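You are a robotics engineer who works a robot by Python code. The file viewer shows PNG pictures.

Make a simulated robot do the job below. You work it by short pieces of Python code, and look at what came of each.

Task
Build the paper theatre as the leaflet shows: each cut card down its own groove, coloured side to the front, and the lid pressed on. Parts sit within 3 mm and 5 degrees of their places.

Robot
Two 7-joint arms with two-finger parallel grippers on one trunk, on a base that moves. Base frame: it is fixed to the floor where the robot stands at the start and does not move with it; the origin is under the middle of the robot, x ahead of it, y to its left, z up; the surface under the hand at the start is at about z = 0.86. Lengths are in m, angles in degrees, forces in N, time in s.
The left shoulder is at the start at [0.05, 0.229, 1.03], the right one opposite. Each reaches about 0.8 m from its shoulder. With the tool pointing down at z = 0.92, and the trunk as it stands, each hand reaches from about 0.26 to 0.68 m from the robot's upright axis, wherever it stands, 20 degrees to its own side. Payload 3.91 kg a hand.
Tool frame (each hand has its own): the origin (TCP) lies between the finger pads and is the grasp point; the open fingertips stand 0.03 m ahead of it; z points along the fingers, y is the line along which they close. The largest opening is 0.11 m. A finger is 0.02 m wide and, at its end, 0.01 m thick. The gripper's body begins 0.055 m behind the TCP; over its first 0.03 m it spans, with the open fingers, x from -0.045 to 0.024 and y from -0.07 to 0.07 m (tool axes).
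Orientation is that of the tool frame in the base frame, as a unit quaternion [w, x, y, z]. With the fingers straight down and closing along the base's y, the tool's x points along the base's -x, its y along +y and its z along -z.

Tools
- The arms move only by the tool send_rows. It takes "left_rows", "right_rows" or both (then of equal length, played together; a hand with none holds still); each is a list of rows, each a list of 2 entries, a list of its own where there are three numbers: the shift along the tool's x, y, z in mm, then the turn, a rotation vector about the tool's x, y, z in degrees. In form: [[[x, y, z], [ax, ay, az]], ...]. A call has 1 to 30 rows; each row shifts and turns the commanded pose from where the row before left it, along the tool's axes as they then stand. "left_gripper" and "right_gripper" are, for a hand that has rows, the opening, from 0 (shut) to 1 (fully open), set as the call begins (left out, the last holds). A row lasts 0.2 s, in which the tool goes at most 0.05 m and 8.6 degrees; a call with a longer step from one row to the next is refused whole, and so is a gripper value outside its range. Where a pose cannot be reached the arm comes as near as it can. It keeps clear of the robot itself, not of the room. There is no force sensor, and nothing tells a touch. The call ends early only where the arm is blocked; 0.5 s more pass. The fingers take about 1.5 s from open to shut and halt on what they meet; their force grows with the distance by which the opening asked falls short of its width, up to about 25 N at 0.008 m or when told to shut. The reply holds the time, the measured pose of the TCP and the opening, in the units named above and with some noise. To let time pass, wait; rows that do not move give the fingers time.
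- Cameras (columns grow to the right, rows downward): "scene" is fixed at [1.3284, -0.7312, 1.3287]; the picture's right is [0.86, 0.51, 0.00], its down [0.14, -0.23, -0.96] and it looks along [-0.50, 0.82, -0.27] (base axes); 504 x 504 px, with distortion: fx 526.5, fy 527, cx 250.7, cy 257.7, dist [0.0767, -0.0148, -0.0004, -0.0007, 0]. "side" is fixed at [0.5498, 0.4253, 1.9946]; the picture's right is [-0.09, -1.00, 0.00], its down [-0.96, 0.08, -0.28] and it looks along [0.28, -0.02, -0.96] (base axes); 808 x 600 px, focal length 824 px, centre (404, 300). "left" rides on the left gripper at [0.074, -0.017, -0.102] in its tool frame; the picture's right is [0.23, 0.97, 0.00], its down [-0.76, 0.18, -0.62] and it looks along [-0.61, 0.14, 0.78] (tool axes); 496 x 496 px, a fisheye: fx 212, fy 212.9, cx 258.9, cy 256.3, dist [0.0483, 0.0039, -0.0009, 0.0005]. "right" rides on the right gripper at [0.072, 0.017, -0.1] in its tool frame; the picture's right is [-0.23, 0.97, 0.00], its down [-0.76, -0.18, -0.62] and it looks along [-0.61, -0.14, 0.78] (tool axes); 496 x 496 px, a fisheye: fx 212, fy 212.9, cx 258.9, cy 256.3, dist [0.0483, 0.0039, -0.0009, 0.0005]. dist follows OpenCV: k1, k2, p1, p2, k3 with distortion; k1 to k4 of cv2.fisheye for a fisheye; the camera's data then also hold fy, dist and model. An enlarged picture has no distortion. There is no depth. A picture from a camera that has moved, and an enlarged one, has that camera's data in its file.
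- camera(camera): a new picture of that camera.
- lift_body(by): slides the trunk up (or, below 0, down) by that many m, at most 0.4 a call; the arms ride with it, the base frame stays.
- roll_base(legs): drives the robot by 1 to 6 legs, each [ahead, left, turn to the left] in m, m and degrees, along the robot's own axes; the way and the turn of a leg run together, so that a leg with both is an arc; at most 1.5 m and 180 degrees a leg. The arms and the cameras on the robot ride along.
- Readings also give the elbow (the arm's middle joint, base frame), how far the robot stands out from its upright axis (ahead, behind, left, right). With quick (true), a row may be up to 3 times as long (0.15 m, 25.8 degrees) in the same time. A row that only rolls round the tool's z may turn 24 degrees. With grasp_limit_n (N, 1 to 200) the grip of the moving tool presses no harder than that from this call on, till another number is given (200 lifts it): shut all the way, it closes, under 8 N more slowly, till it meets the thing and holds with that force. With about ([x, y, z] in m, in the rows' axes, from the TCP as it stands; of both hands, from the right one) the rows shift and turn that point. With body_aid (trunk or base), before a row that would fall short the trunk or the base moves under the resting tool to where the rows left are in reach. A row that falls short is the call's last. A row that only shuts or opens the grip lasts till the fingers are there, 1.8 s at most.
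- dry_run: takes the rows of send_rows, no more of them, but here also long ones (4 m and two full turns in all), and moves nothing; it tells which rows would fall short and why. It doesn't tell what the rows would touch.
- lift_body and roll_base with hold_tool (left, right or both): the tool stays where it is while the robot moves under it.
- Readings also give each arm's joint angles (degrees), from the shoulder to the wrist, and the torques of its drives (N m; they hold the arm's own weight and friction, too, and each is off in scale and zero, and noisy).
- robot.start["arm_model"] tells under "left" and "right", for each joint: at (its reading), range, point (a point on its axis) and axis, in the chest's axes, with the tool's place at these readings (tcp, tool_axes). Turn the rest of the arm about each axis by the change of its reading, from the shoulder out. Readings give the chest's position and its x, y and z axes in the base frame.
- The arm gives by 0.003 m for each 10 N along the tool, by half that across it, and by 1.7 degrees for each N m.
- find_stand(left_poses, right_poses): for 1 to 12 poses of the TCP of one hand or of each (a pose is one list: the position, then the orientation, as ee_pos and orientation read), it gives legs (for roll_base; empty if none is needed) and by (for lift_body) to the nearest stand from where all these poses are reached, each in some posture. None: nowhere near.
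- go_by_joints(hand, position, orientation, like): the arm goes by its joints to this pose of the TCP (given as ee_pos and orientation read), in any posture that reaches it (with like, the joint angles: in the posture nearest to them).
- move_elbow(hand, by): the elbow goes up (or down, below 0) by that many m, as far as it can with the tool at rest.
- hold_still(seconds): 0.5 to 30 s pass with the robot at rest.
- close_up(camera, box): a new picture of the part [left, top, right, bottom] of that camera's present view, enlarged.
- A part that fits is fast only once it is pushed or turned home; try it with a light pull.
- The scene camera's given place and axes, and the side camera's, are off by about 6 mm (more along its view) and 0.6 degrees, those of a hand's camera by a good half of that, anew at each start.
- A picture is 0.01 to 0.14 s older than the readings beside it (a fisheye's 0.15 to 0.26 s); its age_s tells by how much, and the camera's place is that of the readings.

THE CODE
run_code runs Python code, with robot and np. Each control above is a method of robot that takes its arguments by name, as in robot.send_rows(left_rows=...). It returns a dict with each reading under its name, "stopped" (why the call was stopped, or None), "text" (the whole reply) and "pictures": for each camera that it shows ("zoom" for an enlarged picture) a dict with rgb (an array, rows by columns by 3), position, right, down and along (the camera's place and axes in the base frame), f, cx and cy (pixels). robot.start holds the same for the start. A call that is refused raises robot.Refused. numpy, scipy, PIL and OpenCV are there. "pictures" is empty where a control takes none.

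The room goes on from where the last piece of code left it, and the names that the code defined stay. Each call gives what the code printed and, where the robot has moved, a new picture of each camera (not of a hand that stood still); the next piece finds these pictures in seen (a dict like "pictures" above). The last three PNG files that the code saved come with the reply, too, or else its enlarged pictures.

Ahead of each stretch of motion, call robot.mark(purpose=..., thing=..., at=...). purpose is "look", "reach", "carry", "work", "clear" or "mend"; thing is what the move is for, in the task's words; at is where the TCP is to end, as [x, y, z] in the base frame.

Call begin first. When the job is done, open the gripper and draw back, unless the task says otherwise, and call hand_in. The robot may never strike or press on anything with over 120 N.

Request:
begin()

```text
The code runs in /workdir/runs/start0.
time_s: 0.0
left_ee_pos: [0.3013, 0.3234, 1.1532]
left_orientation: [0.0, 0.001, 1.0, 0.0]
left_finger_gap: 0.1102
left_joint angles: [4.6, 131.3, 29.6, 102.4, 140.3, -106.7, 30.1]
left_joint torques: [4.63, 6.98, 4.15, -4.14, 0.01, 0.03, 0.05]
left_elbow: [0.0493, 0.456, 1.2422]
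right_ee_pos: [0.348, 0.0547, 1.2216]
right_orientation: [0.0, 0.0, 1.0, 0.0]
right_finger_gap: 0.1101
right_joint angles: [141.3, -3.9, -88.7, 54.1, -43.8, 115.2, -110.5]
right_joint torques: [9.55, 5.04, 3.23, -3.82, 0.03, -0.01, 0.0]
right_elbow: [0.2423, -0.1882, 1.2722]
trunk travel left (down, up): [-0.25, 0.253]
robot x, y, heading: [-0.0027, 0.0006, 0.0]
stands out: [0.393, 0.295, 0.53, 0.295]
chest position: [0.0009, -0.0013, 1.0295]
chest axes: [[1.0, 0.0, 0.0], [0.0, 1.0, 0.0], [0.0, 0.0, 1.0]]
at 0 s; pictures: scene, right, left, side
```

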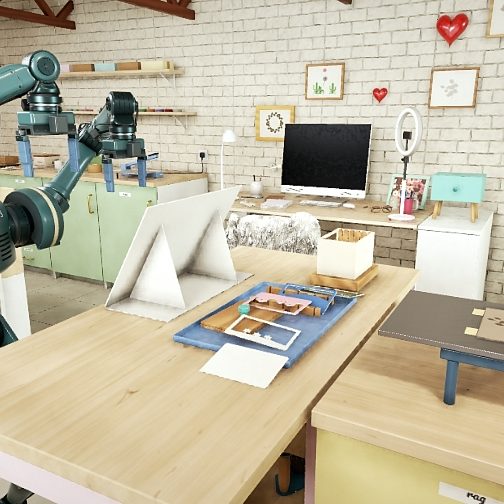

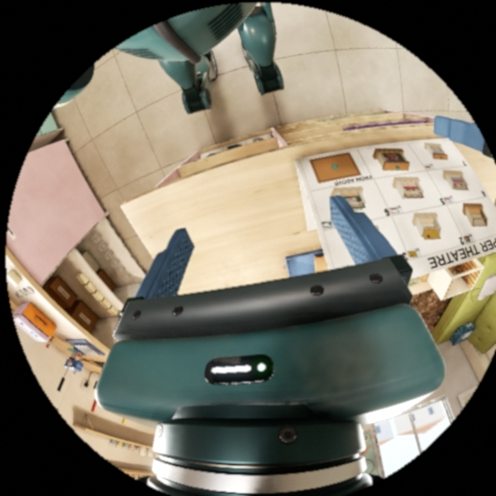

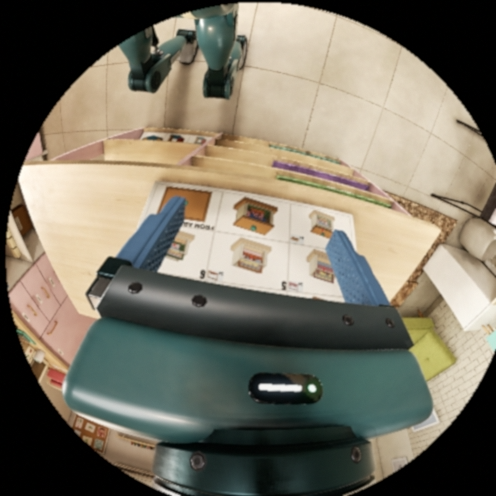

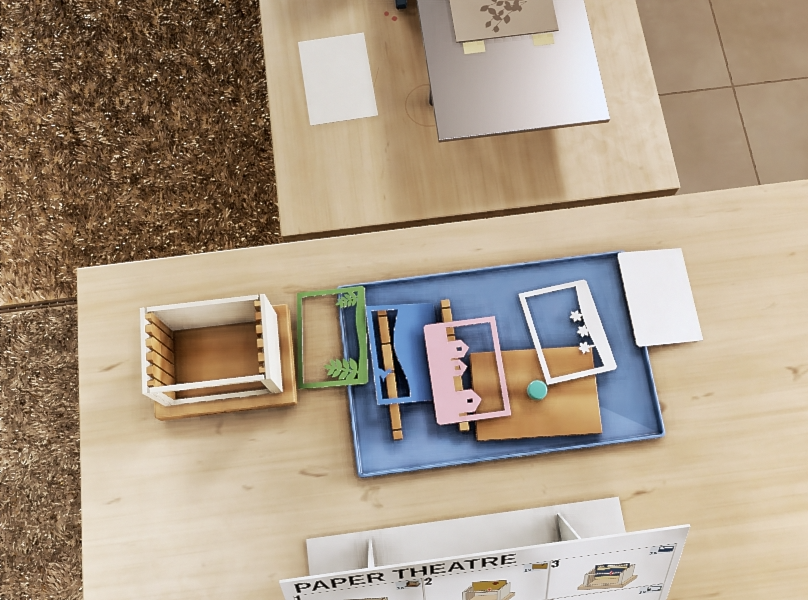

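```python
from PIL import Image
import json
print(robot.start.keys())
print(robot.start['text'])
print(robot.start['arm_model'])
for k,p in robot.start['pictures'].items():
    print(k,{a:(b if a!='rgb' else b.shape) for a,b in p.items()})
r=robot.close_up(camera='side',box=[120,240,420,480]); Image.fromarray(r['pictures']['zoom']['rgb']).save('a.png')
print({a:(b if a!='rgb' else b.shape) for a,b in r['pictures']['zoom'].items()})
r=robot.close_up(camera='side',box=[400,220,720,480]); Image.fromarray(r['pictures']['zoom']['rgb']).save('b.png')
r=robot.close_up(camera='scene',box=[165,210,395,400]); Image.fromarray(r['pictures']['zoom']['rgb']).save('c.png')
```

```text
dict_keys(['stopped', 'text', 'time_s', 'left_ee_pos', 'left_orientation', 'left_finger_gap', 'left_joint angles', 'left_joint torques', 'left_elbow', 'right_ee_pos', 'right_orientation', 'right_finger_gap', 'right_joint angles', 'right_joint torques', 'right_elbow', 'trunk travel left (down, up)', 'robot x, y, heading', 'stands out', 'chest position', 'chest axes', 'pictures', 'arm_model'])
time_s: 0.0
left_ee_pos: [0.3013, 0.3234, 1.1532]
left_orientation: [0.0, 0.001, 1.0, 0.0]
left_finger_gap: 0.1102
left_joint angles: [4.6, 131.3, 29.6, 102.4, 140.3, -106.7, 30.1]
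left_joint torques: [4.63, 6.98, 4.15, -4.14, 0.01, 0.03, 0.05]
left_elbow: [0.0493, 0.456, 1.2422]
right_ee_pos: [0.348, 0.0547, 1.2216]
right_orientation: [0.0, 0.0, 1.0, 0.0]
right_finger_gap: 0.1101
right_joint angles: [141.3, -3.9, -88.7, 54.1, -43.8, 115.2, -110.5]
right_joint torques: [9.55, 5.04, 3.23, -3.82, 0.03, -0.01, 0.0]
right_elbow: [0.2423, -0.1882, 1.2722]
trunk travel left (down, up): [-0.25, 0.253]
robot x, y, heading: [-0.0027, 0.0006, 0.0]
stands out: [0.393, 0.295, 0.53, 0.295]
chest position: [0.0009, -0.0013, 1.0295]
chest axes: [[1.0, 0.0, 0.0], [0.0, 1.0, 0.0], [0.0, 0.0, 1.0]]
{'left': {'at': [4.58, 131.29, 29.58, 102.41, 140.29, -106.69, 30.08], 'range': [[-66.0, 170.0], [-23.0, 147.0], [-147.0, 147.0], [2.0, 144.0], [-164.0, 164.0], [-115.0, 115.0], [-172.0, 172.0]], 'point': [[0.05, 0.1646, 0.0], [0.05, 0.229, 0.0], [0.0451, 0.2989, 0.0612], [0.0504, 0.4554, 0.2127], [0.1326, 0.4227, 0.255], [0.3017, 0.3248, 0.3137], [0.3017, 0.3248, 0.2587]], 'axis': [[0.0, -1.0, 0.0], [0.9968, 0.0, 0.0798], [0.0527, -0.7514, -0.6577], [0.5442, 0.5738, -0.612], [-0.829, 0.4796, -0.2876], [-0.5008, -0.8656, 0.0001], [-0.0002, 0.0002, 1.0]], 'slides': [False, False, False, False, False, False, False], 'tcp': [0.3017, 0.3248, 0.1237], 'tool_axes': [[-1.0, -0.0004, -0.0002], [-0.0004, 1.0, -0.0002], [0.0002, -0.0002, -1.0]]}, 'right': {'at': [141.33, -3.85, -88.72, 54.11, -43.75, 115.16, -110.52], 'range': [[-66.0, 170.0], [-23.0, 147.0], [-147.0, 147.0], [2.0, 144.0], [-164.0, 164.0], [-115.0, 115.0], [-172.0, 172.0]], 'point': [[0.05, -0.1646, 0.0], [0.05, -0.229, 0.0], [0.108, -0.2227, 0.0724], [0.2421, -0.1882, 0.2407], [0.2833, -0.1175, 0.2946], [0.348, 0.0554, 0.3814], [0.3481, 0.0555, 0.3264]], 'axis': [[0.0, -1.0, 0.0], [0.7808, 0.0, -0.6248], [0.6234,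 0.0672, 0.779], [-0.7796, -0.0223, 0.6258], [0.3173, 0.8475, 0.4255], [-0.9365, 0.3506, 0.0], [0.0001, 0.0003, -1.0]], 'slides': [False, False, False, False, False, False, False], 'tcp': [0.3481, 0.0555, 0.1914], 'tool_axes': [[-1.0, 0.0001, -0.0001], [0.0001, 1.0, 0.0003], [0.0001, 0.0003, -1.0]]}}
scene {'position': array([ 1.3284, -0.7312,  1.3287]), 'right': array([0.8573, 0.5148, 0.    ]), 'down': array([ 0.1404, -0.2338, -0.9621]), 'along': array([-0.4953,  0.8248, -0.2728]), 'f': 526.5, 'cx': 250.7, 'cy': 257.7, 'fy': 527.0, 'dist': array([ 0.0767, -0.0148, -0.0004, -0.0007,  0.    ]), 'model': 'radial', 'age_s': 0.019, 'rgb': (504, 504, 3)}
right {'position': array([0.2777, 0.0741, 1.3217]), 'right': array([ 2.274e-01,  9.738e-01, -8.000e-04]), 'down': array([ 0.7607, -0.1772,  0.6243]), 'along': array([ 0.6079, -0.1426, -0.7811]), 'f': 212.0, 'cx': 258.9, 'cy': 256.3, 'fy': 212.9, 'dist': array([ 0.0483,  0.0039, -0.0009,  0.0005]), 'model': 'fisheye', 'age_s': 0.226, 'rgb': (496, 496, 3)}
left {'position': array([0.2266, 0.3072, 1.2551]), 'right': array([-0.2279,  0.9736,  0.0014]), 'down': array([0.7613, 0.1774, 0.6237]), 'along': array([ 0.607 ,  0.1432, -0.7817]), 'f': 212.0, 'cx': 258.9, 'cy': 256.3, 'fy': 212.9, 'dist': array([ 0.0483,  0.0039, -0.0009,  0.0005]), 'model': 'fisheye', 'age_s': 0.25, 'rgb': (496, 496, 3)}
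side {'position': array([0.5498, 0.4253, 1.9946]), 'right': array([-0.086 , -0.9963,  0.    ]), 'down': array([-0.9563,  0.0825, -0.2803]), 'along': array([ 0.2793, -0.0241, -0.9599]), 'f': 824.2, 'cx': 404.0, 'cy': 300.0, 'age_s': 0.046, 'rgb': (600, 808, 3)}
{'position': array([0.5498, 0.4253, 1.9946]), 'right': array([-0.086 , -0.9963,  0.    ]), 'down': array([-0.9563,  0.0825, -0.2803]), 'along': array([ 0.2793, -0.0241, -0.9599]), 'f': 2060.6, 'cx': 739.0, 'cy': 150.0, 'age_s': 0.046, 'rgb': (600, 808, 3)}
at 0 s; pictures: a.png, b.png, c.png
```

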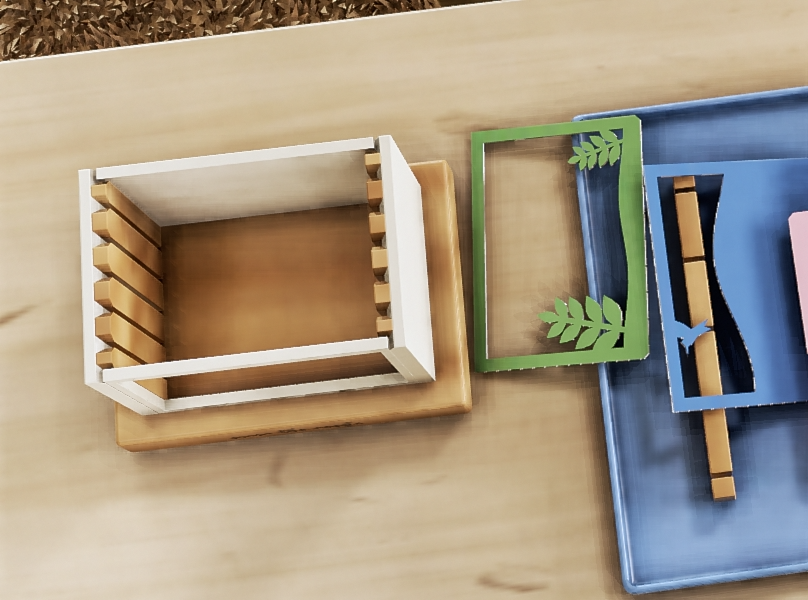

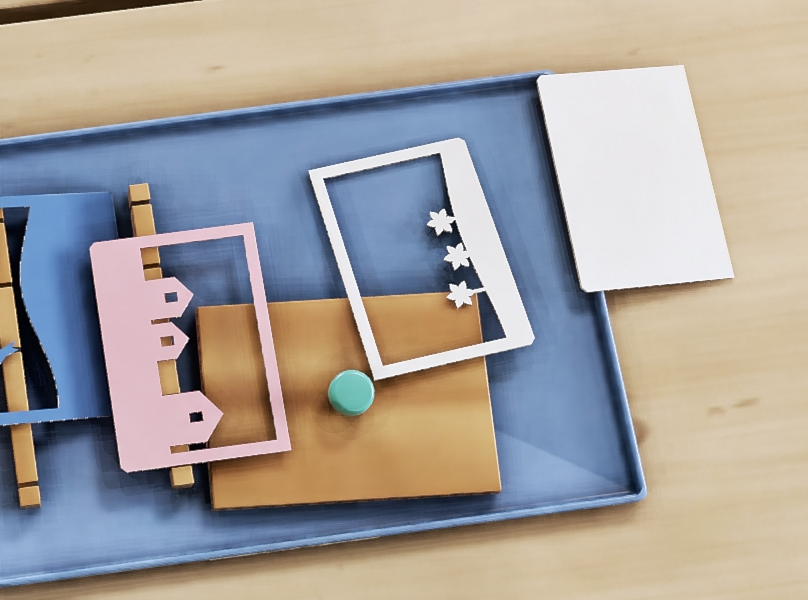

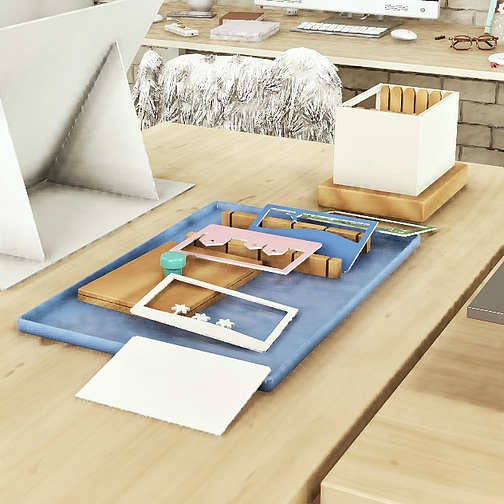

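```python
r=robot.close_up(camera='right',box=[290,120,496,300]); Image.fromarray(r['pictures']['zoom']['rgb']).rotate(180).save('a.png')
print({a:(b if a!='rgb' else b.shape) for a,b in r['pictures']['zoom'].items()})
r=robot.close_up(camera='left',box=[140,150,370,320]); Image.fromarray(r['pictures']['zoom']['rgb']).rotate(180).save('b.png')
r=robot.close_up(camera='side',box=[270,500,700,600]); Image.fromarray(r['pictures']['zoom']['rgb']).save('c.png')
```

```text
{'position': array([0.2777, 0.0741, 1.3217]), 'right': array([ 2.274e-01,  9.738e-01, -8.000e-04]), 'down': array([ 0.7607, -0.1772,  0.6243]), 'along': array([ 0.6079, -0.1426, -0.7811]), 'f': 200.3, 'cx': 66.4, 'cy': 429.3, 'age_s': 0.226, 'rgb': (496, 496, 3)}
at 0 s; pictures: a.png, b.png, c.png
```

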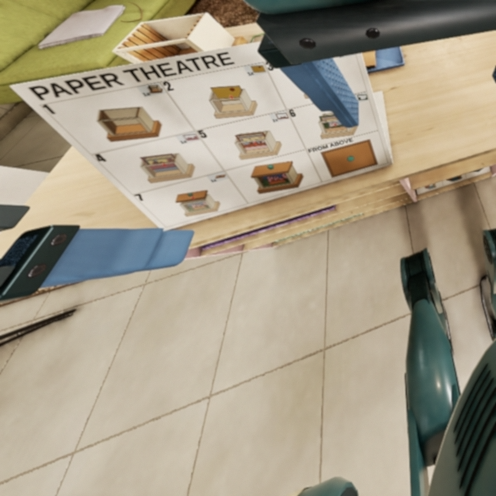

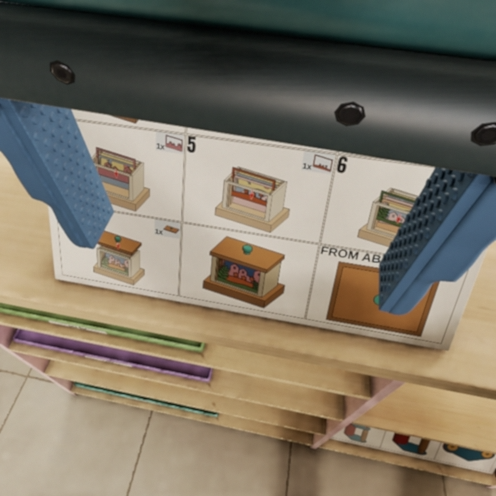

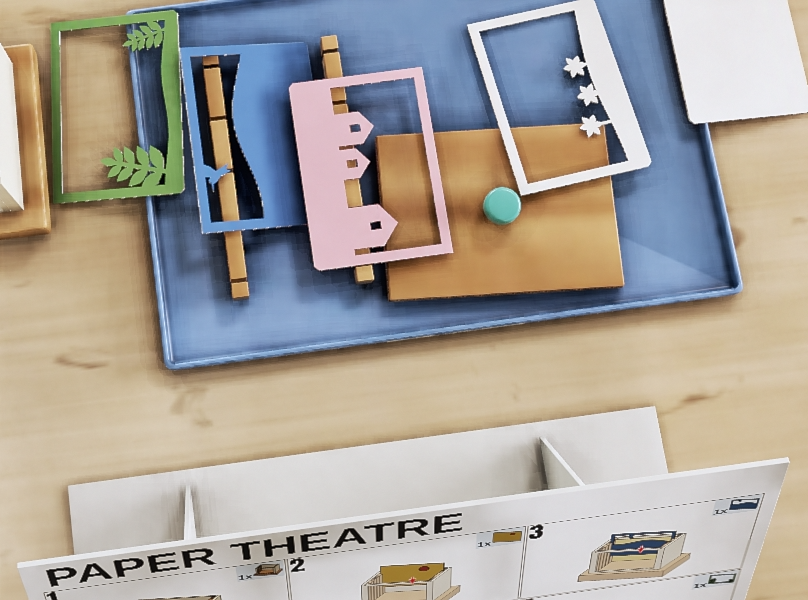

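```python
def zoom(cam,box,name=None,rot=0):
    r=robot.close_up(camera=cam,box=box); p=r['pictures']['zoom']
    if name: Image.fromarray(p['rgb']).rotate(rot).save(name)
    return p
zoom('right',[385,175,495,275],'a.png',180)
zoom('right',[300,140,400,230],'b.png',180)
zoom('right',[380,130,480,220],'c.png',180)
```

```text
at 0 s; pictures: a.png, b.png, c.png
```

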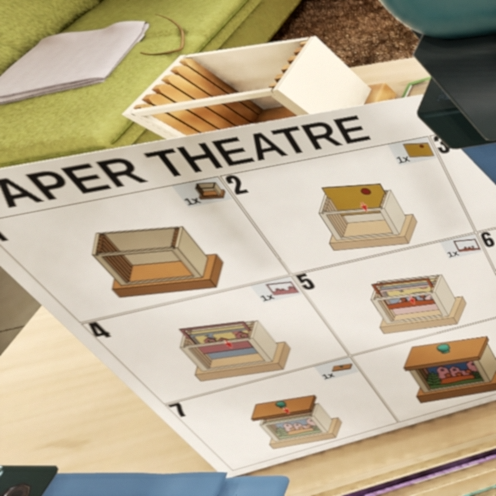

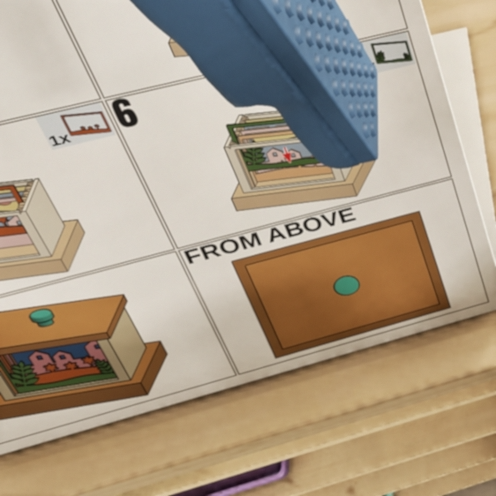

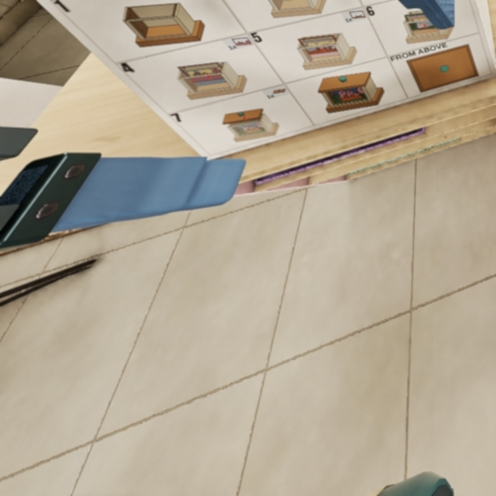

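```python
zoom('side',[400,530,560,600],'a.png')
zoom('side',[550,520,700,600],'b.png')
zoom('left',[215,185,295,285],'c.png',180)
```

```text
at 0 s; pictures: a.png, b.png, c.png
```

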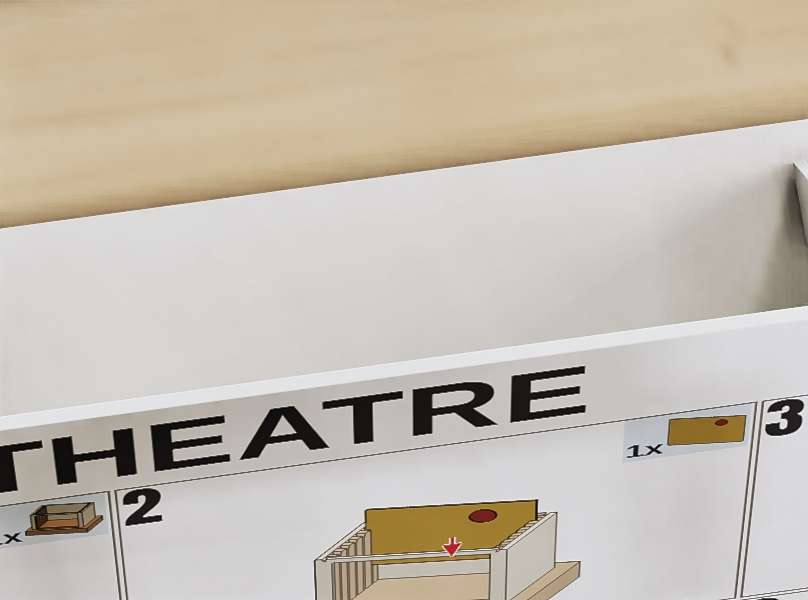

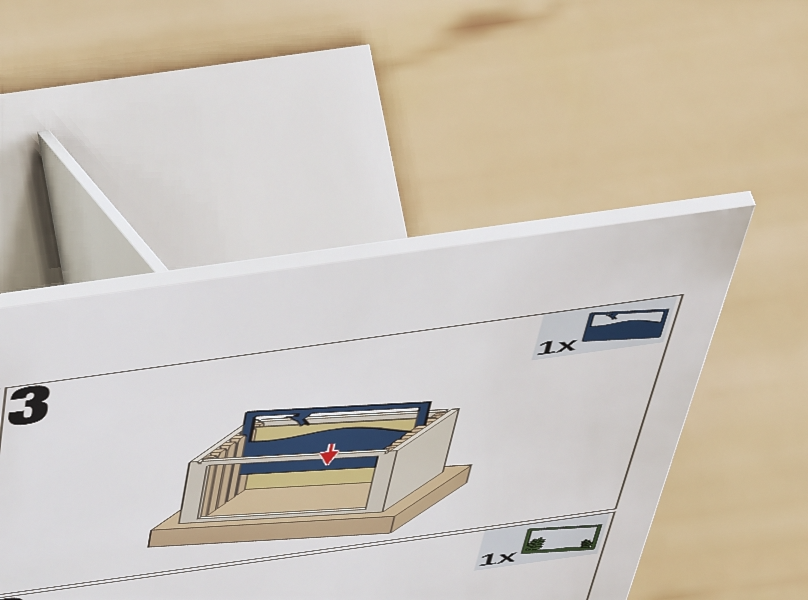

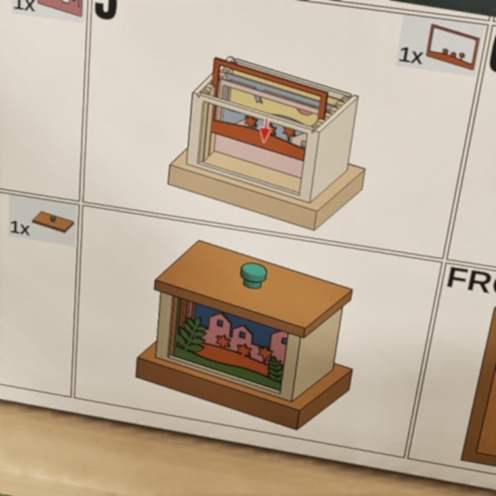

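```python
Z={}
Z['th_side']=zoom('side',[130,280,310,425],'a.png')
Z['th_scene']=zoom('scene',[295,215,390,310],'b.png')
Z['cards_scene']=zoom('scene',[235,270,365,335],'c.png')
for k,p in Z.items(): print(k,p['f'],p['cx'],p['cy'])
```

```text
th_side 3410.7 1165.4 82.8
th_scene 2799.7 -234.5 226.4
cards_scene 2045.7 61.0 78.3
at 0 s; pictures: a.png, b.png, c.png
```

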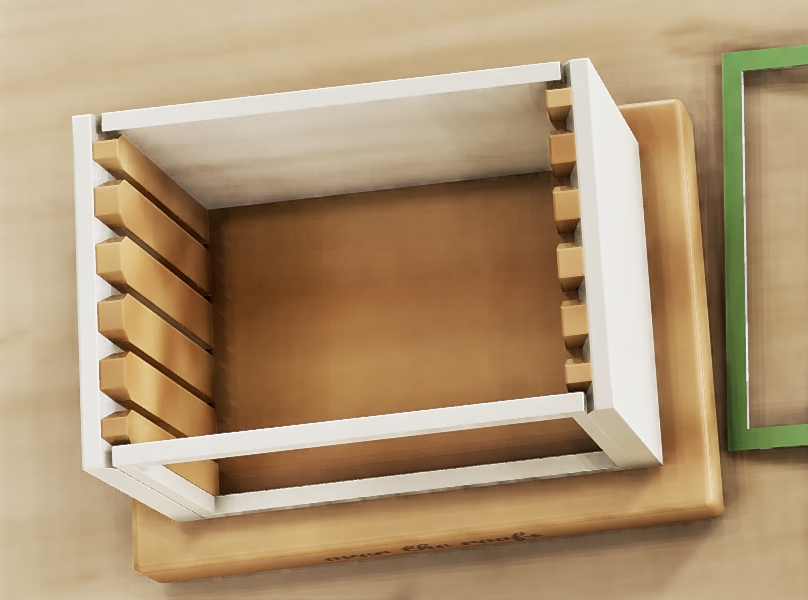

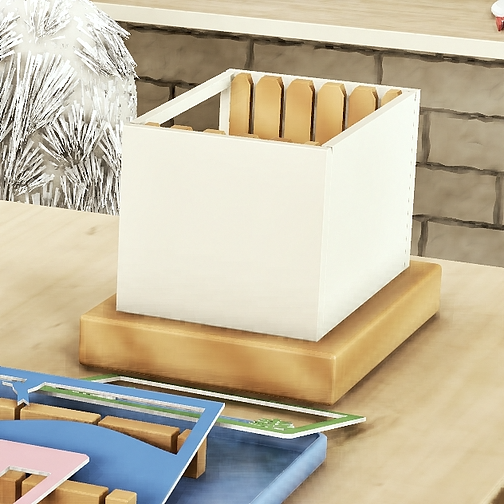

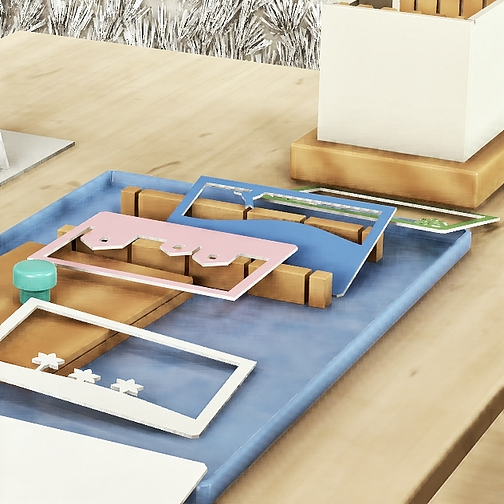

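```python
Z['g_side']=zoom('side',[285,275,465,425],'a.png')
Z['p_side']=zoom('side',[410,270,640,445],'b.png')
Z['c2_scene']=zoom('scene',[190,280,315,395],'c.png')
for k,p in Z.items(): print(k,p['f'],p['cx'],p['cy'])
```

```text
th_side 3410.7 1165.4 82.8
th_scene 2799.7 -234.5 226.4
cards_scene 2045.7 61.0 78.3
g_side 3297.0 520.0 100.0
p_side 2826.0 -10.9 102.9
c2_scene 2126.4 244.6 -68.7
at 0 s; pictures: a.png, b.png, c.png
```

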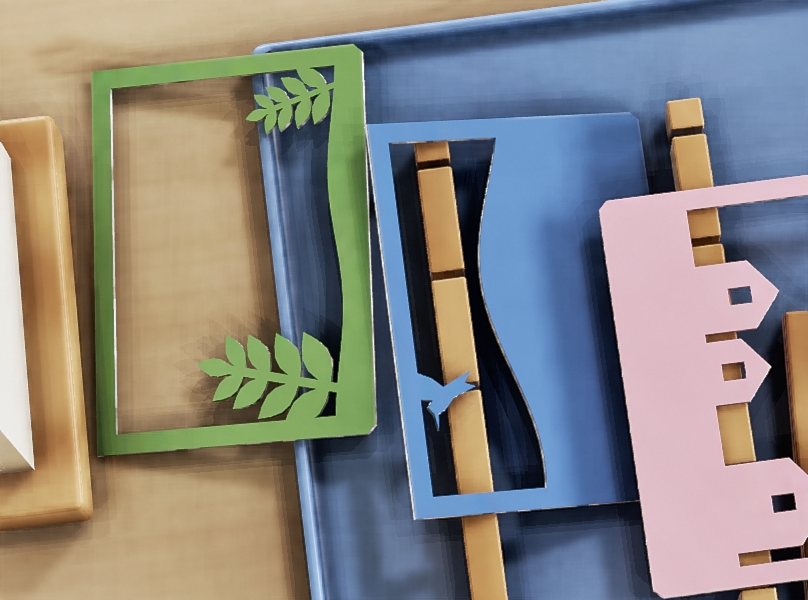

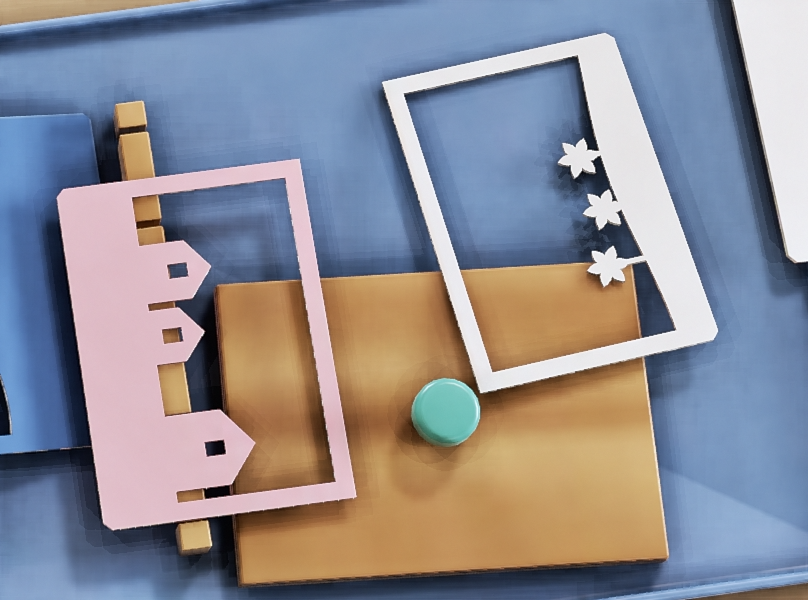

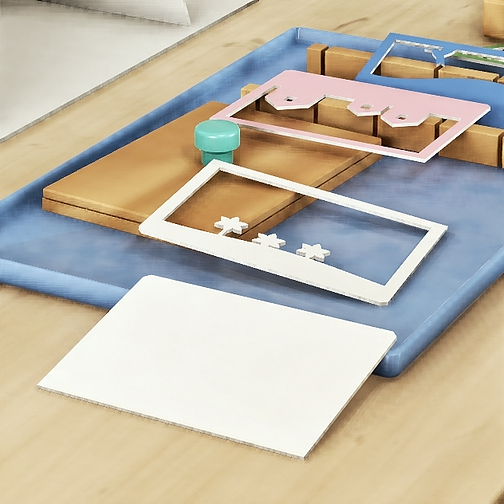

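```python
import cv2
from scipy.spatial.transform import Rotation as Rot
np.set_printoptions(precision=4,suppress=True,linewidth=160)
def camR(p): return np.array([p['right'],p['down'],p['along']])
def ray(p,u,v):
    fy=p.get('fy',p['f'])
    if 'dist' in p and p.get('model')=='fisheye':
        K=np.array([[p['f'],0,p['cx']],[0,fy,p['cy']],[0,0,1.]])
        x=(u-p['cx'])/p['f']; y=(v-p['cy'])/fy; td=np.hypot(x,y); t=td; k=p['dist']
        for _ in range(20): t=td/(1+k[0]*t**2+k[1]*t**4+k[2]*t**6+k[3]*t**8)
        d=np.array([np.sin(t)*x/max(td,1e-9),np.sin(t)*y/max(td,1e-9),np.cos(t)])
    elif 'dist' in p:
        K=np.array([[p['f'],0,p['cx']],[0,fy,p['cy']],[0,0,1.]])
        x,y=cv2.undistortPoints(np.array([[[u,v]]],float),K,np.array(p['dist']))[0,0]; d=np.array([x,y,1])
    else:
        d=np.array([(u-p['cx'])/p['f'],(v-p['cy'])/fy,1.])
    d=camR(p).T@d
    return np.array(p['position']),d/np.linalg.norm(d)
def proj(p,X):
    X=np.atleast_2d(X); c=(X-np.array(p['position']))@camR(p).T; fy=p.get('fy',p['f'])
    if p.get('model')=='fisheye':
        r=np.hypot(c[:,0],c[:,1]); t=np.arctan2(r,c[:,2]); k=p['dist']
        td=t*(1+k[0]*t**2+k[1]*t**4+k[2]*t**6+k[3]*t**8); x=td*c[:,0]/r; y=td*c[:,1]/r
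    else:
        x=c[:,0]/c[:,2]; y=c[:,1]/c[:,2]
        if 'dist' in p:
            k=p['dist']; r2=x*x+y*y; s=1+k[0]*r2+k[1]*r2**2+k[4]*r2**3
            x,y=x*s+2*k[2]*x*y+k[3]*(r2+2*x*x), y*s+k[2]*(r2+2*y*y)+2*k[3]*x*y
    return np.stack([p['f']*x+p['cx'],fy*y+p['cy']],1)
def tri(*obs):
    A=np.zeros((3,3)); b=np.zeros(3); rs=[ray(p,*uv) for p,uv in obs]
    for o,d in rs:
        M=np.eye(3)-np.outer(d,d); A+=M; b+=M@o
    X=np.linalg.solve(A,b)
    return X,[round(float(np.linalg.norm((np.eye(3)-np.outer(d,d))@(X-o)))*1000,1) for o,d in rs]
def onz(p,uv,z):
    o,d=ray(p,*uv); return o+d*(z-o[2])/d[2]
Z['w_side']=zoom('side',[570,225,740,365],'a.png')
Z['all_side']=zoom('side',[330,230,690,490],'b.png')
P={}
P['th_BR']=tri((Z['th_side'],(587,58)),(Z['th_scene'],(326,147)))
P['th_FR']=tri((Z['th_side'],(614,407)),(Z['th_scene'],(123,125)))
P['th_BL']=tri((Z['th_side'],(73,116)),(Z['th_scene'],(419,90)))
P['th_FL']=tri((Z['th_side'],(83,470)),(Z['th_scene'],(228,69)))
P['th_BRb']=tri((Z['th_side'],(639,143)),(Z['th_scene'],(317,341)))
P['th_FRb']=tri((Z['th_side'],(662,464)),(Z['th_scene'],(117,310)))
P['pink_tf']=tri((Z['p_side'],(299,159)),(Z['c2_scene'],(426,158)))
P['pink_tn']=tri((Z['p_side'],(356,497)),(Z['c2_scene'],(210,116)))
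P['pink_bf']=tri((Z['p_side'],(58,190)),(Z['c2_scene'],(491,106)))
P['pink_bn']=tri((Z['p_side'],(105,530)),(Z['c2_scene'],(285,69)))
P['fl_tf']=tri((Z['p_side'],(383,82)),(Z['c2_scene'],(447,226)))
P['fl_tn']=tri((Z['p_side'],(480,392)),(Z['c2_scene'],(214,160)))
P['fl_bf']=tri((Z['p_side'],(612,33)),(Z['c2_scene'],(388,303)))
P['fl_bn']=tri((Z['p_side'],(719,339)),(Z['c2_scene'],(136,230)))
P['bl_tf']=tri((Z['g_side'],(368,124)),(Z['cards_scene'],(396,207)))
P['bl_tn']=tri((Z['g_side'],(414,519)),(Z['cards_scene'],(201,176)))
P['bl_bf']=tri((Z['g_side'],(636,112)),(Z['cards_scene'],(342,295)))
P['gr_tf']=tri((Z['g_side'],(92,72)),(Z['cards_scene'],(499,218)))
P['gr_bf']=tri((Z['g_side'],(361,44)),(Z['cards_scene'],(444,230)))
P['gr_tn']=tri((Z['g_side'],(98,456)),(Z['cards_scene'],(320,188)))
P['knob']=tri((Z['p_side'],(446,411)),(Z['c2_scene'],(217,127)))
P['lid_rn']=tri((Z['p_side'],(668,559)),(Z['c2_scene'],(43,189)))
P['lid_ln']=tri((Z['p_side'],(239,585)),(Z['c2_scene'],(212,101)))
for k,v in P.items(): print(k,*v)
```

```text
th_BR [0.8682 0.578  0.9843] [1.2, 1.2]
th_FR [0.7588 0.5746 0.9825] [1.6, 1.6]
th_BL [0.8638 0.7371 0.9814] [0.9, 0.9]
th_FL [0.7533 0.734  0.9811] [1.2, 1.2]
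th_BRb [0.8691 0.5772 0.8824] [1.6, 1.6]
th_FRb [0.7592 0.5745 0.8819] [1.7, 1.7]
pink_tf [0.841  0.2742 0.8807] [2.0, 2.0]
pink_tn [0.7019 0.2682 0.8807] [2.2, 2.2]
pink_bf [0.8363 0.3731 0.8791] [1.3, 1.3]
pink_bn [0.6969 0.3675 0.879 ] [1.2, 1.2]
fl_tf [0.8753 0.2327 0.8629] [1.4, 1.4]
fl_tn [0.7391 0.2134 0.8796] [1.7, 1.7]
fl_bf [0.8894 0.1342 0.8617] [2.2, 2.2]
fl_bn [0.7526 0.1145 0.8776] [1.8, 1.8]
bl_tf [0.8692 0.4517 0.8872] [1.4, 1.4]
bl_tn [0.73   0.4466 0.8859] [1.6, 1.6]
bl_bf [0.8735 0.3566 0.8599] [1.7, 1.7]
gr_tf [0.9059 0.5501 0.8562] [1.2, 1.2]
gr_bf [0.9019 0.4524 0.8773] [1.7, 1.7]
gr_tn [0.7686 0.5565 0.8515] [3.1, 3.1]
knob [0.7307 0.2302 0.8921] [1.8, 1.8]
lid_rn [0.6683 0.147  0.8708] [2.3, 2.3]
lid_ln [0.6729 0.3169 0.8691] [2.2, 2.2]
at 0 s; pictures: a.png, b.png
```

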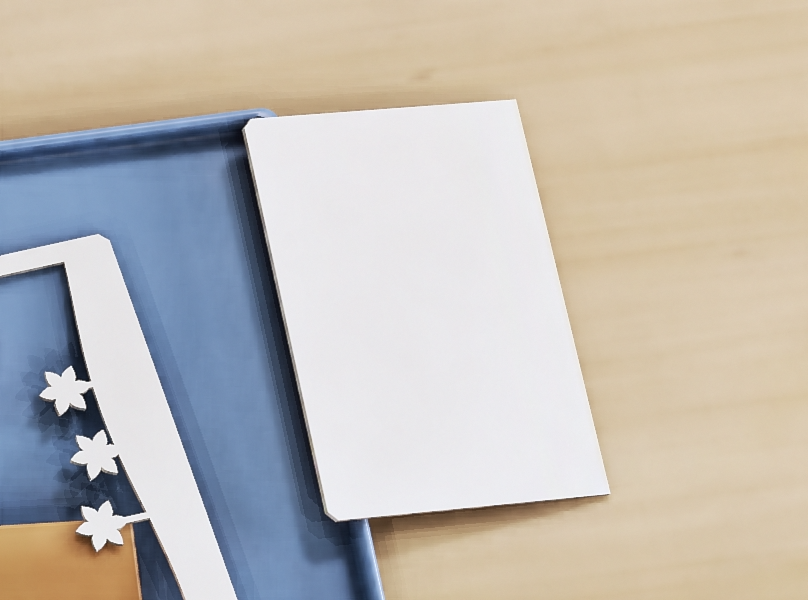

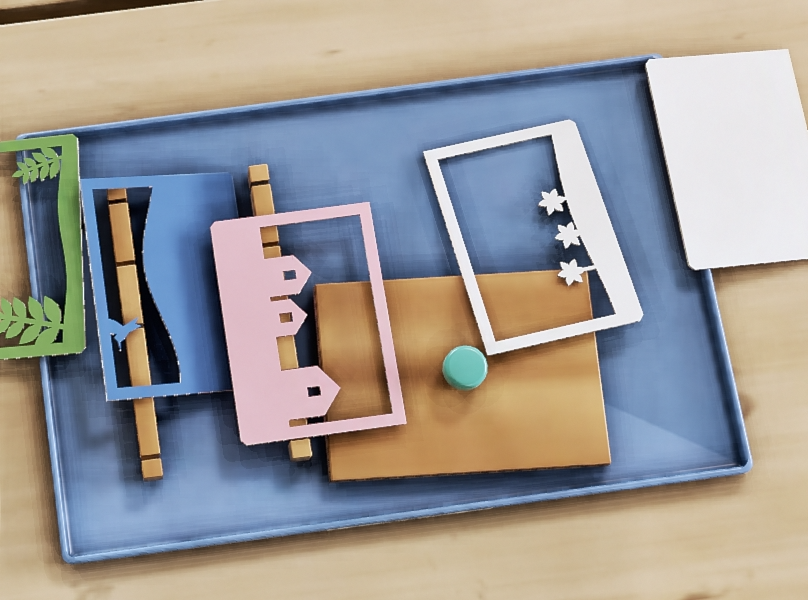

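```python
Z['w_scene']=zoom('scene',[195,325,295,400],'a.png')
Z['lf_scene']=zoom('scene',[95,175,265,335],'b.png')
Z['r_scene']=zoom('scene',[280,272,365,330],'c.png')
```

```text
at 0 s; pictures: a.png, b.png, c.png
```

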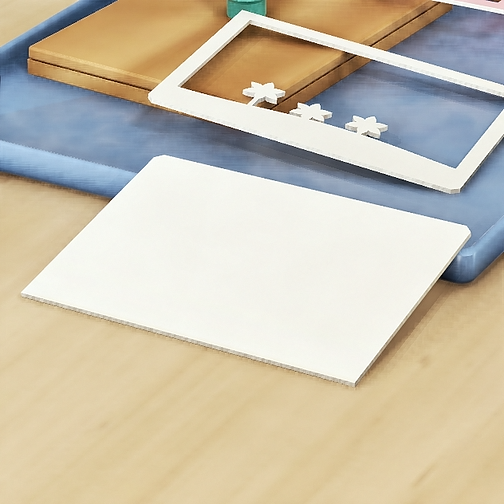

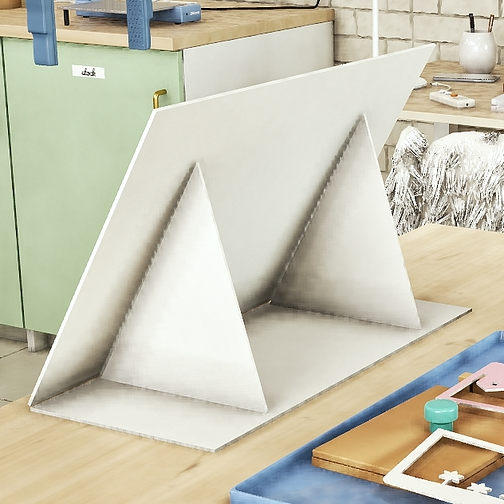

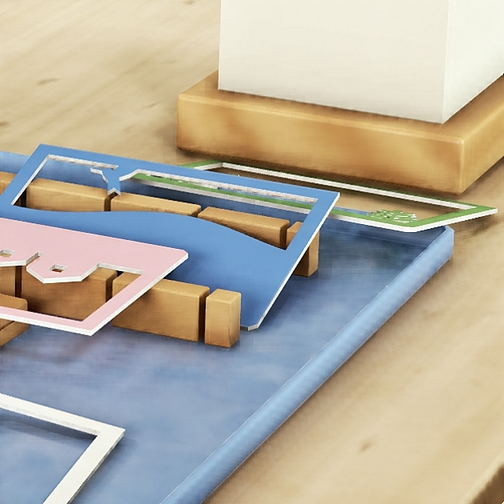

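```python
S=robot.start['pictures']
Q={}
Q['sky_tf']=tri((Z['w_side'],(516,99)),(Z['w_scene'],(356,381)))
Q['sky_tn']=tri((Z['w_side'],(610,494)),(Z['w_scene'],(21,292)))
Q['sky_bf']=tri((Z['w_side'],(243,119)),(Z['w_scene'],(473,228)))
Q['sky_bn']=tri((Z['w_side'],(328,522)),(Z['w_scene'],(157,153)))
Q['lf_topR']=tri((S['side'],(690,524)),(Z['lf_scene'],(156,110)))
Q['lf_topL']=tri((S['side'],(279,580)),(Z['lf_scene'],(437,43)))
Q['lf_baseR']=tri((S['side'],(619,497)),(Z['lf_scene'],(214,449)))
Q['lf_baseL']=tri((S['side'],(306,539)),(Z['lf_scene'],(472,308)))
Q['tray_nr']=tri((Z['all_side'],(748,468)),(Z['lf_scene'],(235,490)))
Q['tray_fl']=tri((Z['all_side'],(20,135)),(Z['r_scene'],(448,229)))
Q['rail2_f']=tri((Z['g_side'],(700,98)),(Z['r_scene'],(233,302)))
Q['rail2_f2']=tri((Z['g_side'],(668,101)),(Z['r_scene'],(241,293)))
Q['base_BR']=tri((Z['th_side'],(682,101)),(Z['th_scene'],(333,357)))
Q['base_FR']=tri((Z['th_side'],(708,503)),(Z['th_scene'],(80,318)))
Q['table_FL']=tri((S['side'],(77,268)),(S['scene'],(420,270)))
for k,v in Q.items(): print(k,*v)
print(onz(Z['lf_scene'],(29,408),0.853))
for uv in [(0,452),(247,490),(0,350),(230,247)]: print(onz(S['scene'],uv,0.85))
for uv in [(20,135),(660,57),(748,468),(66,560)]: print('tray',onz(Z['all_side'],uv,0.868))
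for uv in [(258,166),(301,455),(152,475),(117,190)]: print('rail',onz(Z['all_side'],uv,0.878))
for uv in [(217,285),(633,262),(668,559),(239,585)]: print('lid',onz(Z['p_side'],uv,0.870))
for uv in [(77,268),(808,181),(82,600)]: print('table',onz(S['side'],uv,0.852))
```

```text
sky_tf [ 0.9255 -0.0128  0.8593] [1.7, 1.7]
sky_tn [ 0.7863 -0.0188  0.8584] [1.9, 1.9]
sky_bf [0.921  0.0854 0.8742] [1.2, 1.2]
sky_bn [0.7816 0.0801 0.8738] [1.6, 1.6]
lf_topR [0.543  0.1337 1.1193] [2.7, 2.7]
lf_topL [0.525  0.5558 1.1162] [2.7, 2.7]
lf_baseR [0.5831 0.1344 0.8581] [2.6, 2.6]
lf_baseL [0.5651 0.5561 0.8542] [2.3, 2.3]
tray_nr [0.6596 0.0646 0.8684] [3.3, 3.3]
tray_fl [0.9064 0.4883 0.8664] [0.3, 0.3]
rail2_f [0.8721 0.3348 0.8774] [2.1, 2.1]
rail2_f2 [0.8713 0.3459 0.8775] [1.4, 1.4]
base_BR [0.8832 0.5622 0.8805] [1.6, 1.6]
base_FR [0.745  0.5601 0.8792] [1.2, 1.2]
table_FL [0.9732 0.8697 0.8484] [0.0, 0.0]
[0.3888 0.1339 0.853 ]
[ 0.6766 -0.3432  0.85  ]
[ 1.0236 -0.2329  0.85  ]
[ 0.3763 -0.1371  0.85  ]
[0.3232 0.7985 0.85  ]
tray [0.9057 0.4881 0.868 ]
tray [0.9227 0.0731 0.868 ]
tray [0.6571 0.0624 0.868 ]
tray [0.6381 0.4777 0.868 ]
rail [0.8693 0.3397 0.878 ]
rail [0.6869 0.332  0.878 ]
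rail [0.6827 0.4223 0.878 ]
rail [0.8613 0.4293 0.878 ]
lid [0.7921 0.3113 0.87  ]
lid [0.7871 0.1412 0.87  ]
lid [0.6665 0.1454 0.87  ]
lid [0.6709 0.3158 0.87  ]
table [0.9719 0.8683 0.852 ]
table [ 1.0161 -0.2263  0.852 ]
table [0.5119 0.8505 0.852 ]
at 0 s; pictures: none, as the robot has not moved
```

```python
Z['feetR']=zoom('right',[130,0,320,190],'a.png')
Z['feetL']=zoom('left',[90,0,280,190],'b.png')
zoom('scene',[0,150,200,400],'c.png')
down=[0,0,1,0]
for name,pos in [('sky',[0.85,0.03,0.89]),('flower',[0.81,0.17,0.89]),('pink',[0.77,0.32,0.89]),('blue',[0.8,0.4,0.89]),('green',[0.83,0.5,0.89]),('th',[0.81,0.656,1.05])]:
    for h in ['left','right']:
        try:
            r=robot.find_stand(**{h+'_poses':[pos+down]}); print(name,h,r['text'][:300].replace('\n',' | '))
        except Exception as e: print(name,h,e)
```

```text
sky left legs: [[0.75, -0.675, 0.0]] | by: 0.0
sky right legs: [[0.075, 0.075, 0.0], [0.0, 0.0, 60.0]] | by: 0.0
flower left legs: [[0.075, 0.075, 0.0], [0.0, 0.0, -60.0]] | by: 0.0
flower right legs: [[0.075, 0.225, 0.0], [0.0, 0.0, 60.0]] | by: 0.0
pink left legs: [[0.075, 0.15, 0.0], [0.0, 0.0, -60.0]] | by: 0.0
pink right legs: [[0.075, 0.225, 0.0], [0.0, 0.0, 60.0]] | by: 0.0
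blue left legs: [[0.075, 0.225, 0.0], [0.0, 0.0, -60.0]] | by: 0.0
blue right legs: [[0.075, 0.225, 0.0], [0.0, 0.0, 90.0]] | by: 0.0
green left legs: [[0.075, 0.225, 0.0], [0.0, 0.0, -60.0]] | by: 0.0
green right legs: [[0.675, 1.2, 0.0]] | by: 0.0
th left legs: [[0.525, 1.2, 0.0], [0.0, 0.0, -90.0]] | by: 0.2
th right legs: [[0.45, 1.2, 0.0]] | by: 0.0
at 0 s; pictures: scene, side, a.png, b.png, c.png
```

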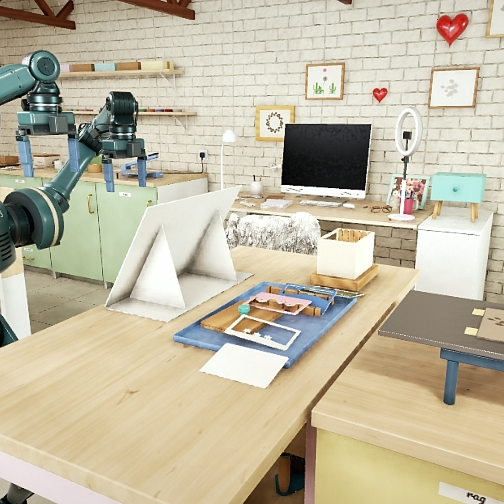

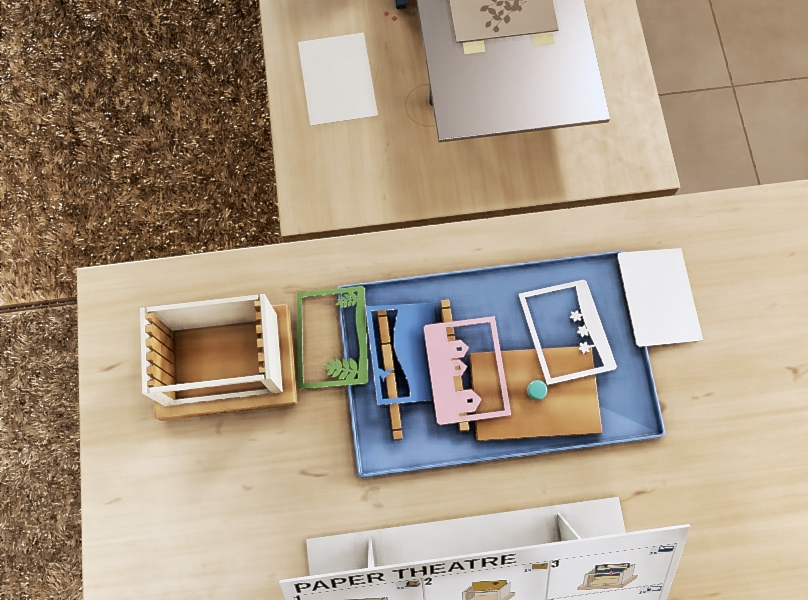

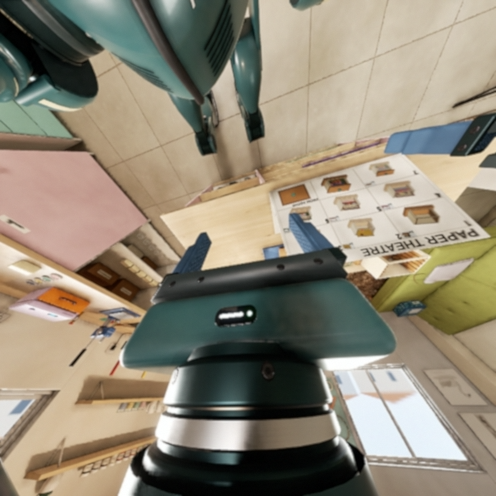

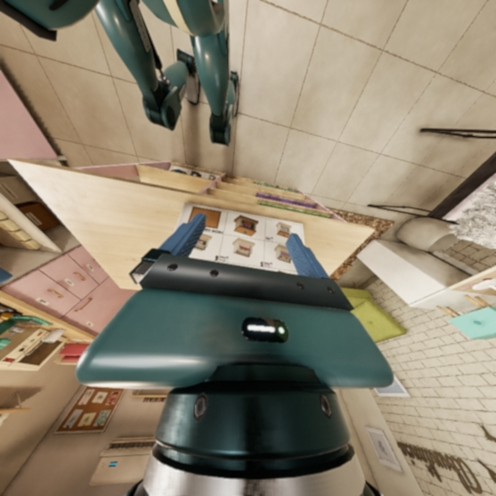

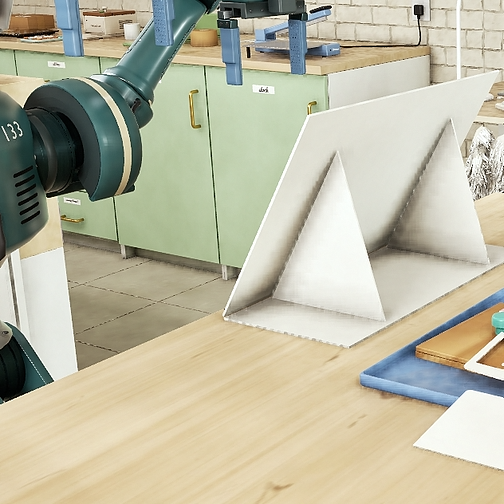

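```python
AM=robot.start['arm_model']
def rotv(ax,a): 
    ax=np.array(ax,float); return Rot.from_rotvec(ax/np.linalg.norm(ax)*np.radians(a)).as_matrix()
def Rz(a): return rotv([0,0,1],a)
def Ry(a): return rotv([0,1,0],a)
def Rx(a): return rotv([1,0,0],a)
def rod(k,a):
    K=np.array([[0,-k[2],k[1]],[k[2],0,-k[0]],[-k[1],k[0],0]]); return np.eye(3)+np.sin(a)*K+(1-np.cos(a))*K@K
ARM={}
for h in ['left','right']:
    m=AM[h]; ax=np.array(m['axis']); ax/=np.linalg.norm(ax,axis=1)[:,None]
    ARM[h]=dict(at=np.array(m['at']),rng=np.array(m['range']),pt=np.array(m['point']),ax=ax,tcp=np.array(m['tcp']),R=Rot.from_matrix(np.array(m['tool_axes']).T).as_matrix())
def fk(h,q):
    m=ARM[h]; R=np.eye(3); t=np.zeros(3); pts=[]; axs=[]
    for i in range(7):
        pts.append(R@m['pt'][i]+t); axs.append(R@m['ax'][i])
        Ri=rod(m['ax'][i],np.radians(q[i]-m['at'][i])); t=R@(m['pt'][i]-Ri@m['pt'][i])+t; R=R@Ri
    return R@m['tcp']+t,R@m['R'],np.array(pts),np.array(axs)
for h in ARM:
    p,R,pts,axs=fk(h,np.zeros(7)); print(h,p,'\n',R,'\n',pts,'\n',axs)
for cam,uvs in [('left',[(20,162),(100,163),(250,172),(350,190),(440,230)]),('right',[(122,207),(200,172),(300,146),(430,130)])]:
    for uv in uvs: print(cam,uv,onz(S[cam],uv,0.855))
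for uv in [(460,122),(433,197),(478,207),(480,225)]: print('floor',onz(S['left'],uv,0))
r=robot.dry_run(right_rows=[[[0,-100,0],[0,0,0]],[[0,0,600],[0,0,0]]]); print(r)
```

```text
left [ 0.0499  0.2289 -0.8   ] 
 [[-1.      0.0001 -0.0002]
 [ 0.0001  1.     -0.    ]
 [ 0.0002 -0.     -1.    ]] 
 [[ 0.05    0.1646  0.    ]
 [ 0.05    0.229   0.    ]
 [ 0.05    0.229  -0.093 ]
 [ 0.07    0.229  -0.31  ]
 [ 0.05    0.2289 -0.406 ]
 [ 0.05    0.2289 -0.61  ]
 [ 0.0499  0.2289 -0.665 ]] 
 [[ 0.     -1.      0.    ]
 [ 1.      0.     -0.0001]
 [ 0.0001  0.0001  1.    ]
 [ 0.     -1.      0.0001]
 [ 0.0001  0.      1.    ]
 [-0.     -1.      0.    ]
 [ 0.0002  0.      1.    ]]
right [ 0.0498 -0.229  -0.7999] 
 [[-1.     -0.      0.0001]
 [-0.      1.      0.    ]
 [-0.0001  0.     -1.    ]] 
 [[ 0.05   -0.1646  0.    ]
 [ 0.05   -0.229   0.    ]
 [ 0.05   -0.2289 -0.093 ]
 [ 0.0699 -0.2289 -0.31  ]
 [ 0.0499 -0.229  -0.4059]
 [ 0.05   -0.229  -0.6099]
 [ 0.0498 -0.2289 -0.6649]] 
 [[ 0.     -1.      0.    ]
 [-1.      0.     -0.0001]
 [ 0.      0.0001 -1.    ]
 [-0.     -1.     -0.0001]
 [ 0.      0.     -1.    ]
 [ 0.     -1.     -0.    ]
 [ 0.0001  0.     -1.    ]]
left (20, 162) [ 0.3727 -0.3011  0.855 ]
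left (100, 163) [ 0.3673 -0.0074  0.855 ]
left (250, 172) [0.3424 0.3175 0.855 ]
left (350, 190) [0.3244 0.5242 0.855 ]
left (440, 230) [0.3352 0.8431 0.855 ]
right (122, 207) [ 0.393 -0.331  0.855]
right (200, 172) [ 0.3747 -0.0854  0.855 ]
right (300, 146) [0.3698 0.1419 0.855 ]
right (430, 130) [0.3595 0.4738 0.855 ]
floor [-0.2351  1.5988  0.    ]
floor [0.3469 1.6883 0.    ]
floor [0.2177 2.3032 0.    ]
floor [0.3481 2.5145 0.    ]
{'stopped': None, 'text': 'every row is in reach', 'every row is in reach': '', 'pictures': {}}
at 0 s; pictures: scene, side
```

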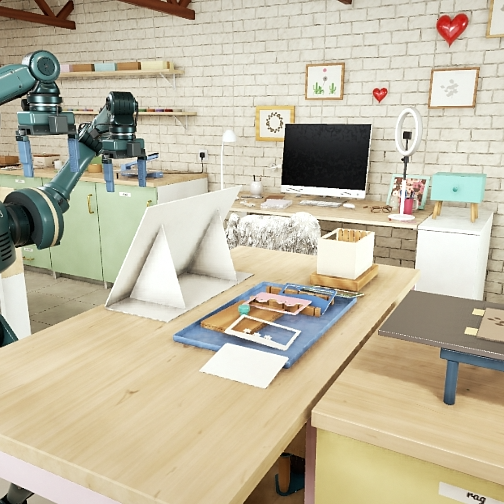

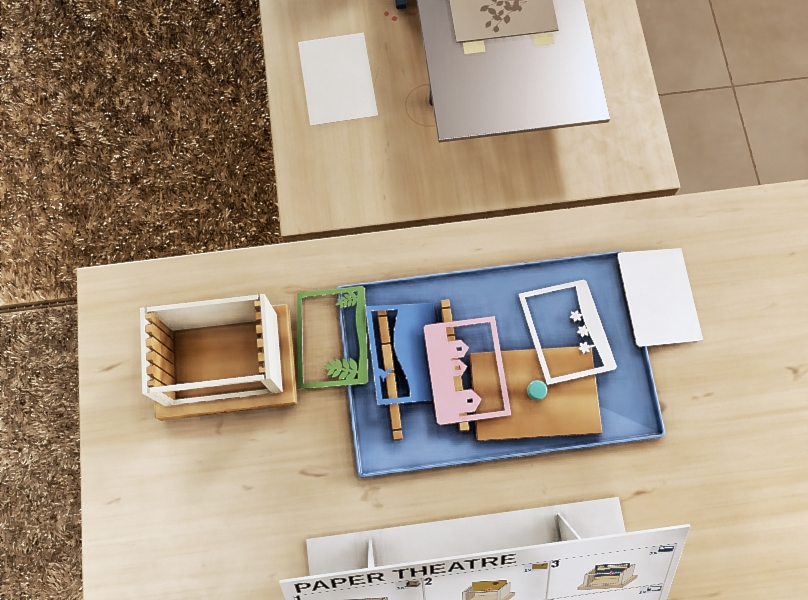

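```python
from PIL import ImageDraw
def ortho(p,x0,x1,y0,y1,z,res,grid=None):
    # image up = +x, image left = +y
    xs=np.arange(x1,x0,-res); ys=np.arange(y1,y0,-res)
    X,Y=np.meshgrid(xs,ys,indexing='ij'); P3=np.stack([X.ravel(),Y.ravel(),np.full(X.size,z)],1)
    uv=proj(p,P3).astype(np.float32)
    im=cv2.remap(p['rgb'],uv[:,0].reshape(X.shape),uv[:,1].reshape(X.shape),cv2.INTER_CUBIC)
    I=Image.fromarray(im); d=ImageDraw.Draw(I)
    if grid:
        for x in np.arange(np.ceil(x0/grid)*grid,x1,grid):
            v=(x1-x)/res; d.line([(0,v),(I.width,v)],fill=(255,0,0),width=1); d.text((2,v),'%.3f'%x,fill=(0,0,255))
        for y in np.arange(np.ceil(y0/grid)*grid,y1,grid):
            u=(y1-y)/res; d.line([(u,0),(u,I.height)],fill=(255,0,0),width=1); d.text((u+2,2),'%.3f'%y,fill=(0,0,255))
    return I
A=ortho(S['left'],0.25,0.6,-0.5,1.0,0.855,0.0015,0.1); B=ortho(S['right'],0.25,0.6,-0.5,1.0,0.855,0.0015,0.1); C=ortho(S['scene'],0.25,0.6,-0.5,1.0,0.855,0.0015,0.1)
I=Image.new('RGB',(A.width,A.height*3)); I.paste(A,(0,0)); I.paste(B,(0,A.height)); I.paste(C,(0,2*A.height)); I.save('a.png')
A=ortho(S['left'],-0.8,0.8,-0.8,2.0,0.0,0.003,0.2); A.save('b.png')
```

```text
at 0 s; pictures: a.png, b.png
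```

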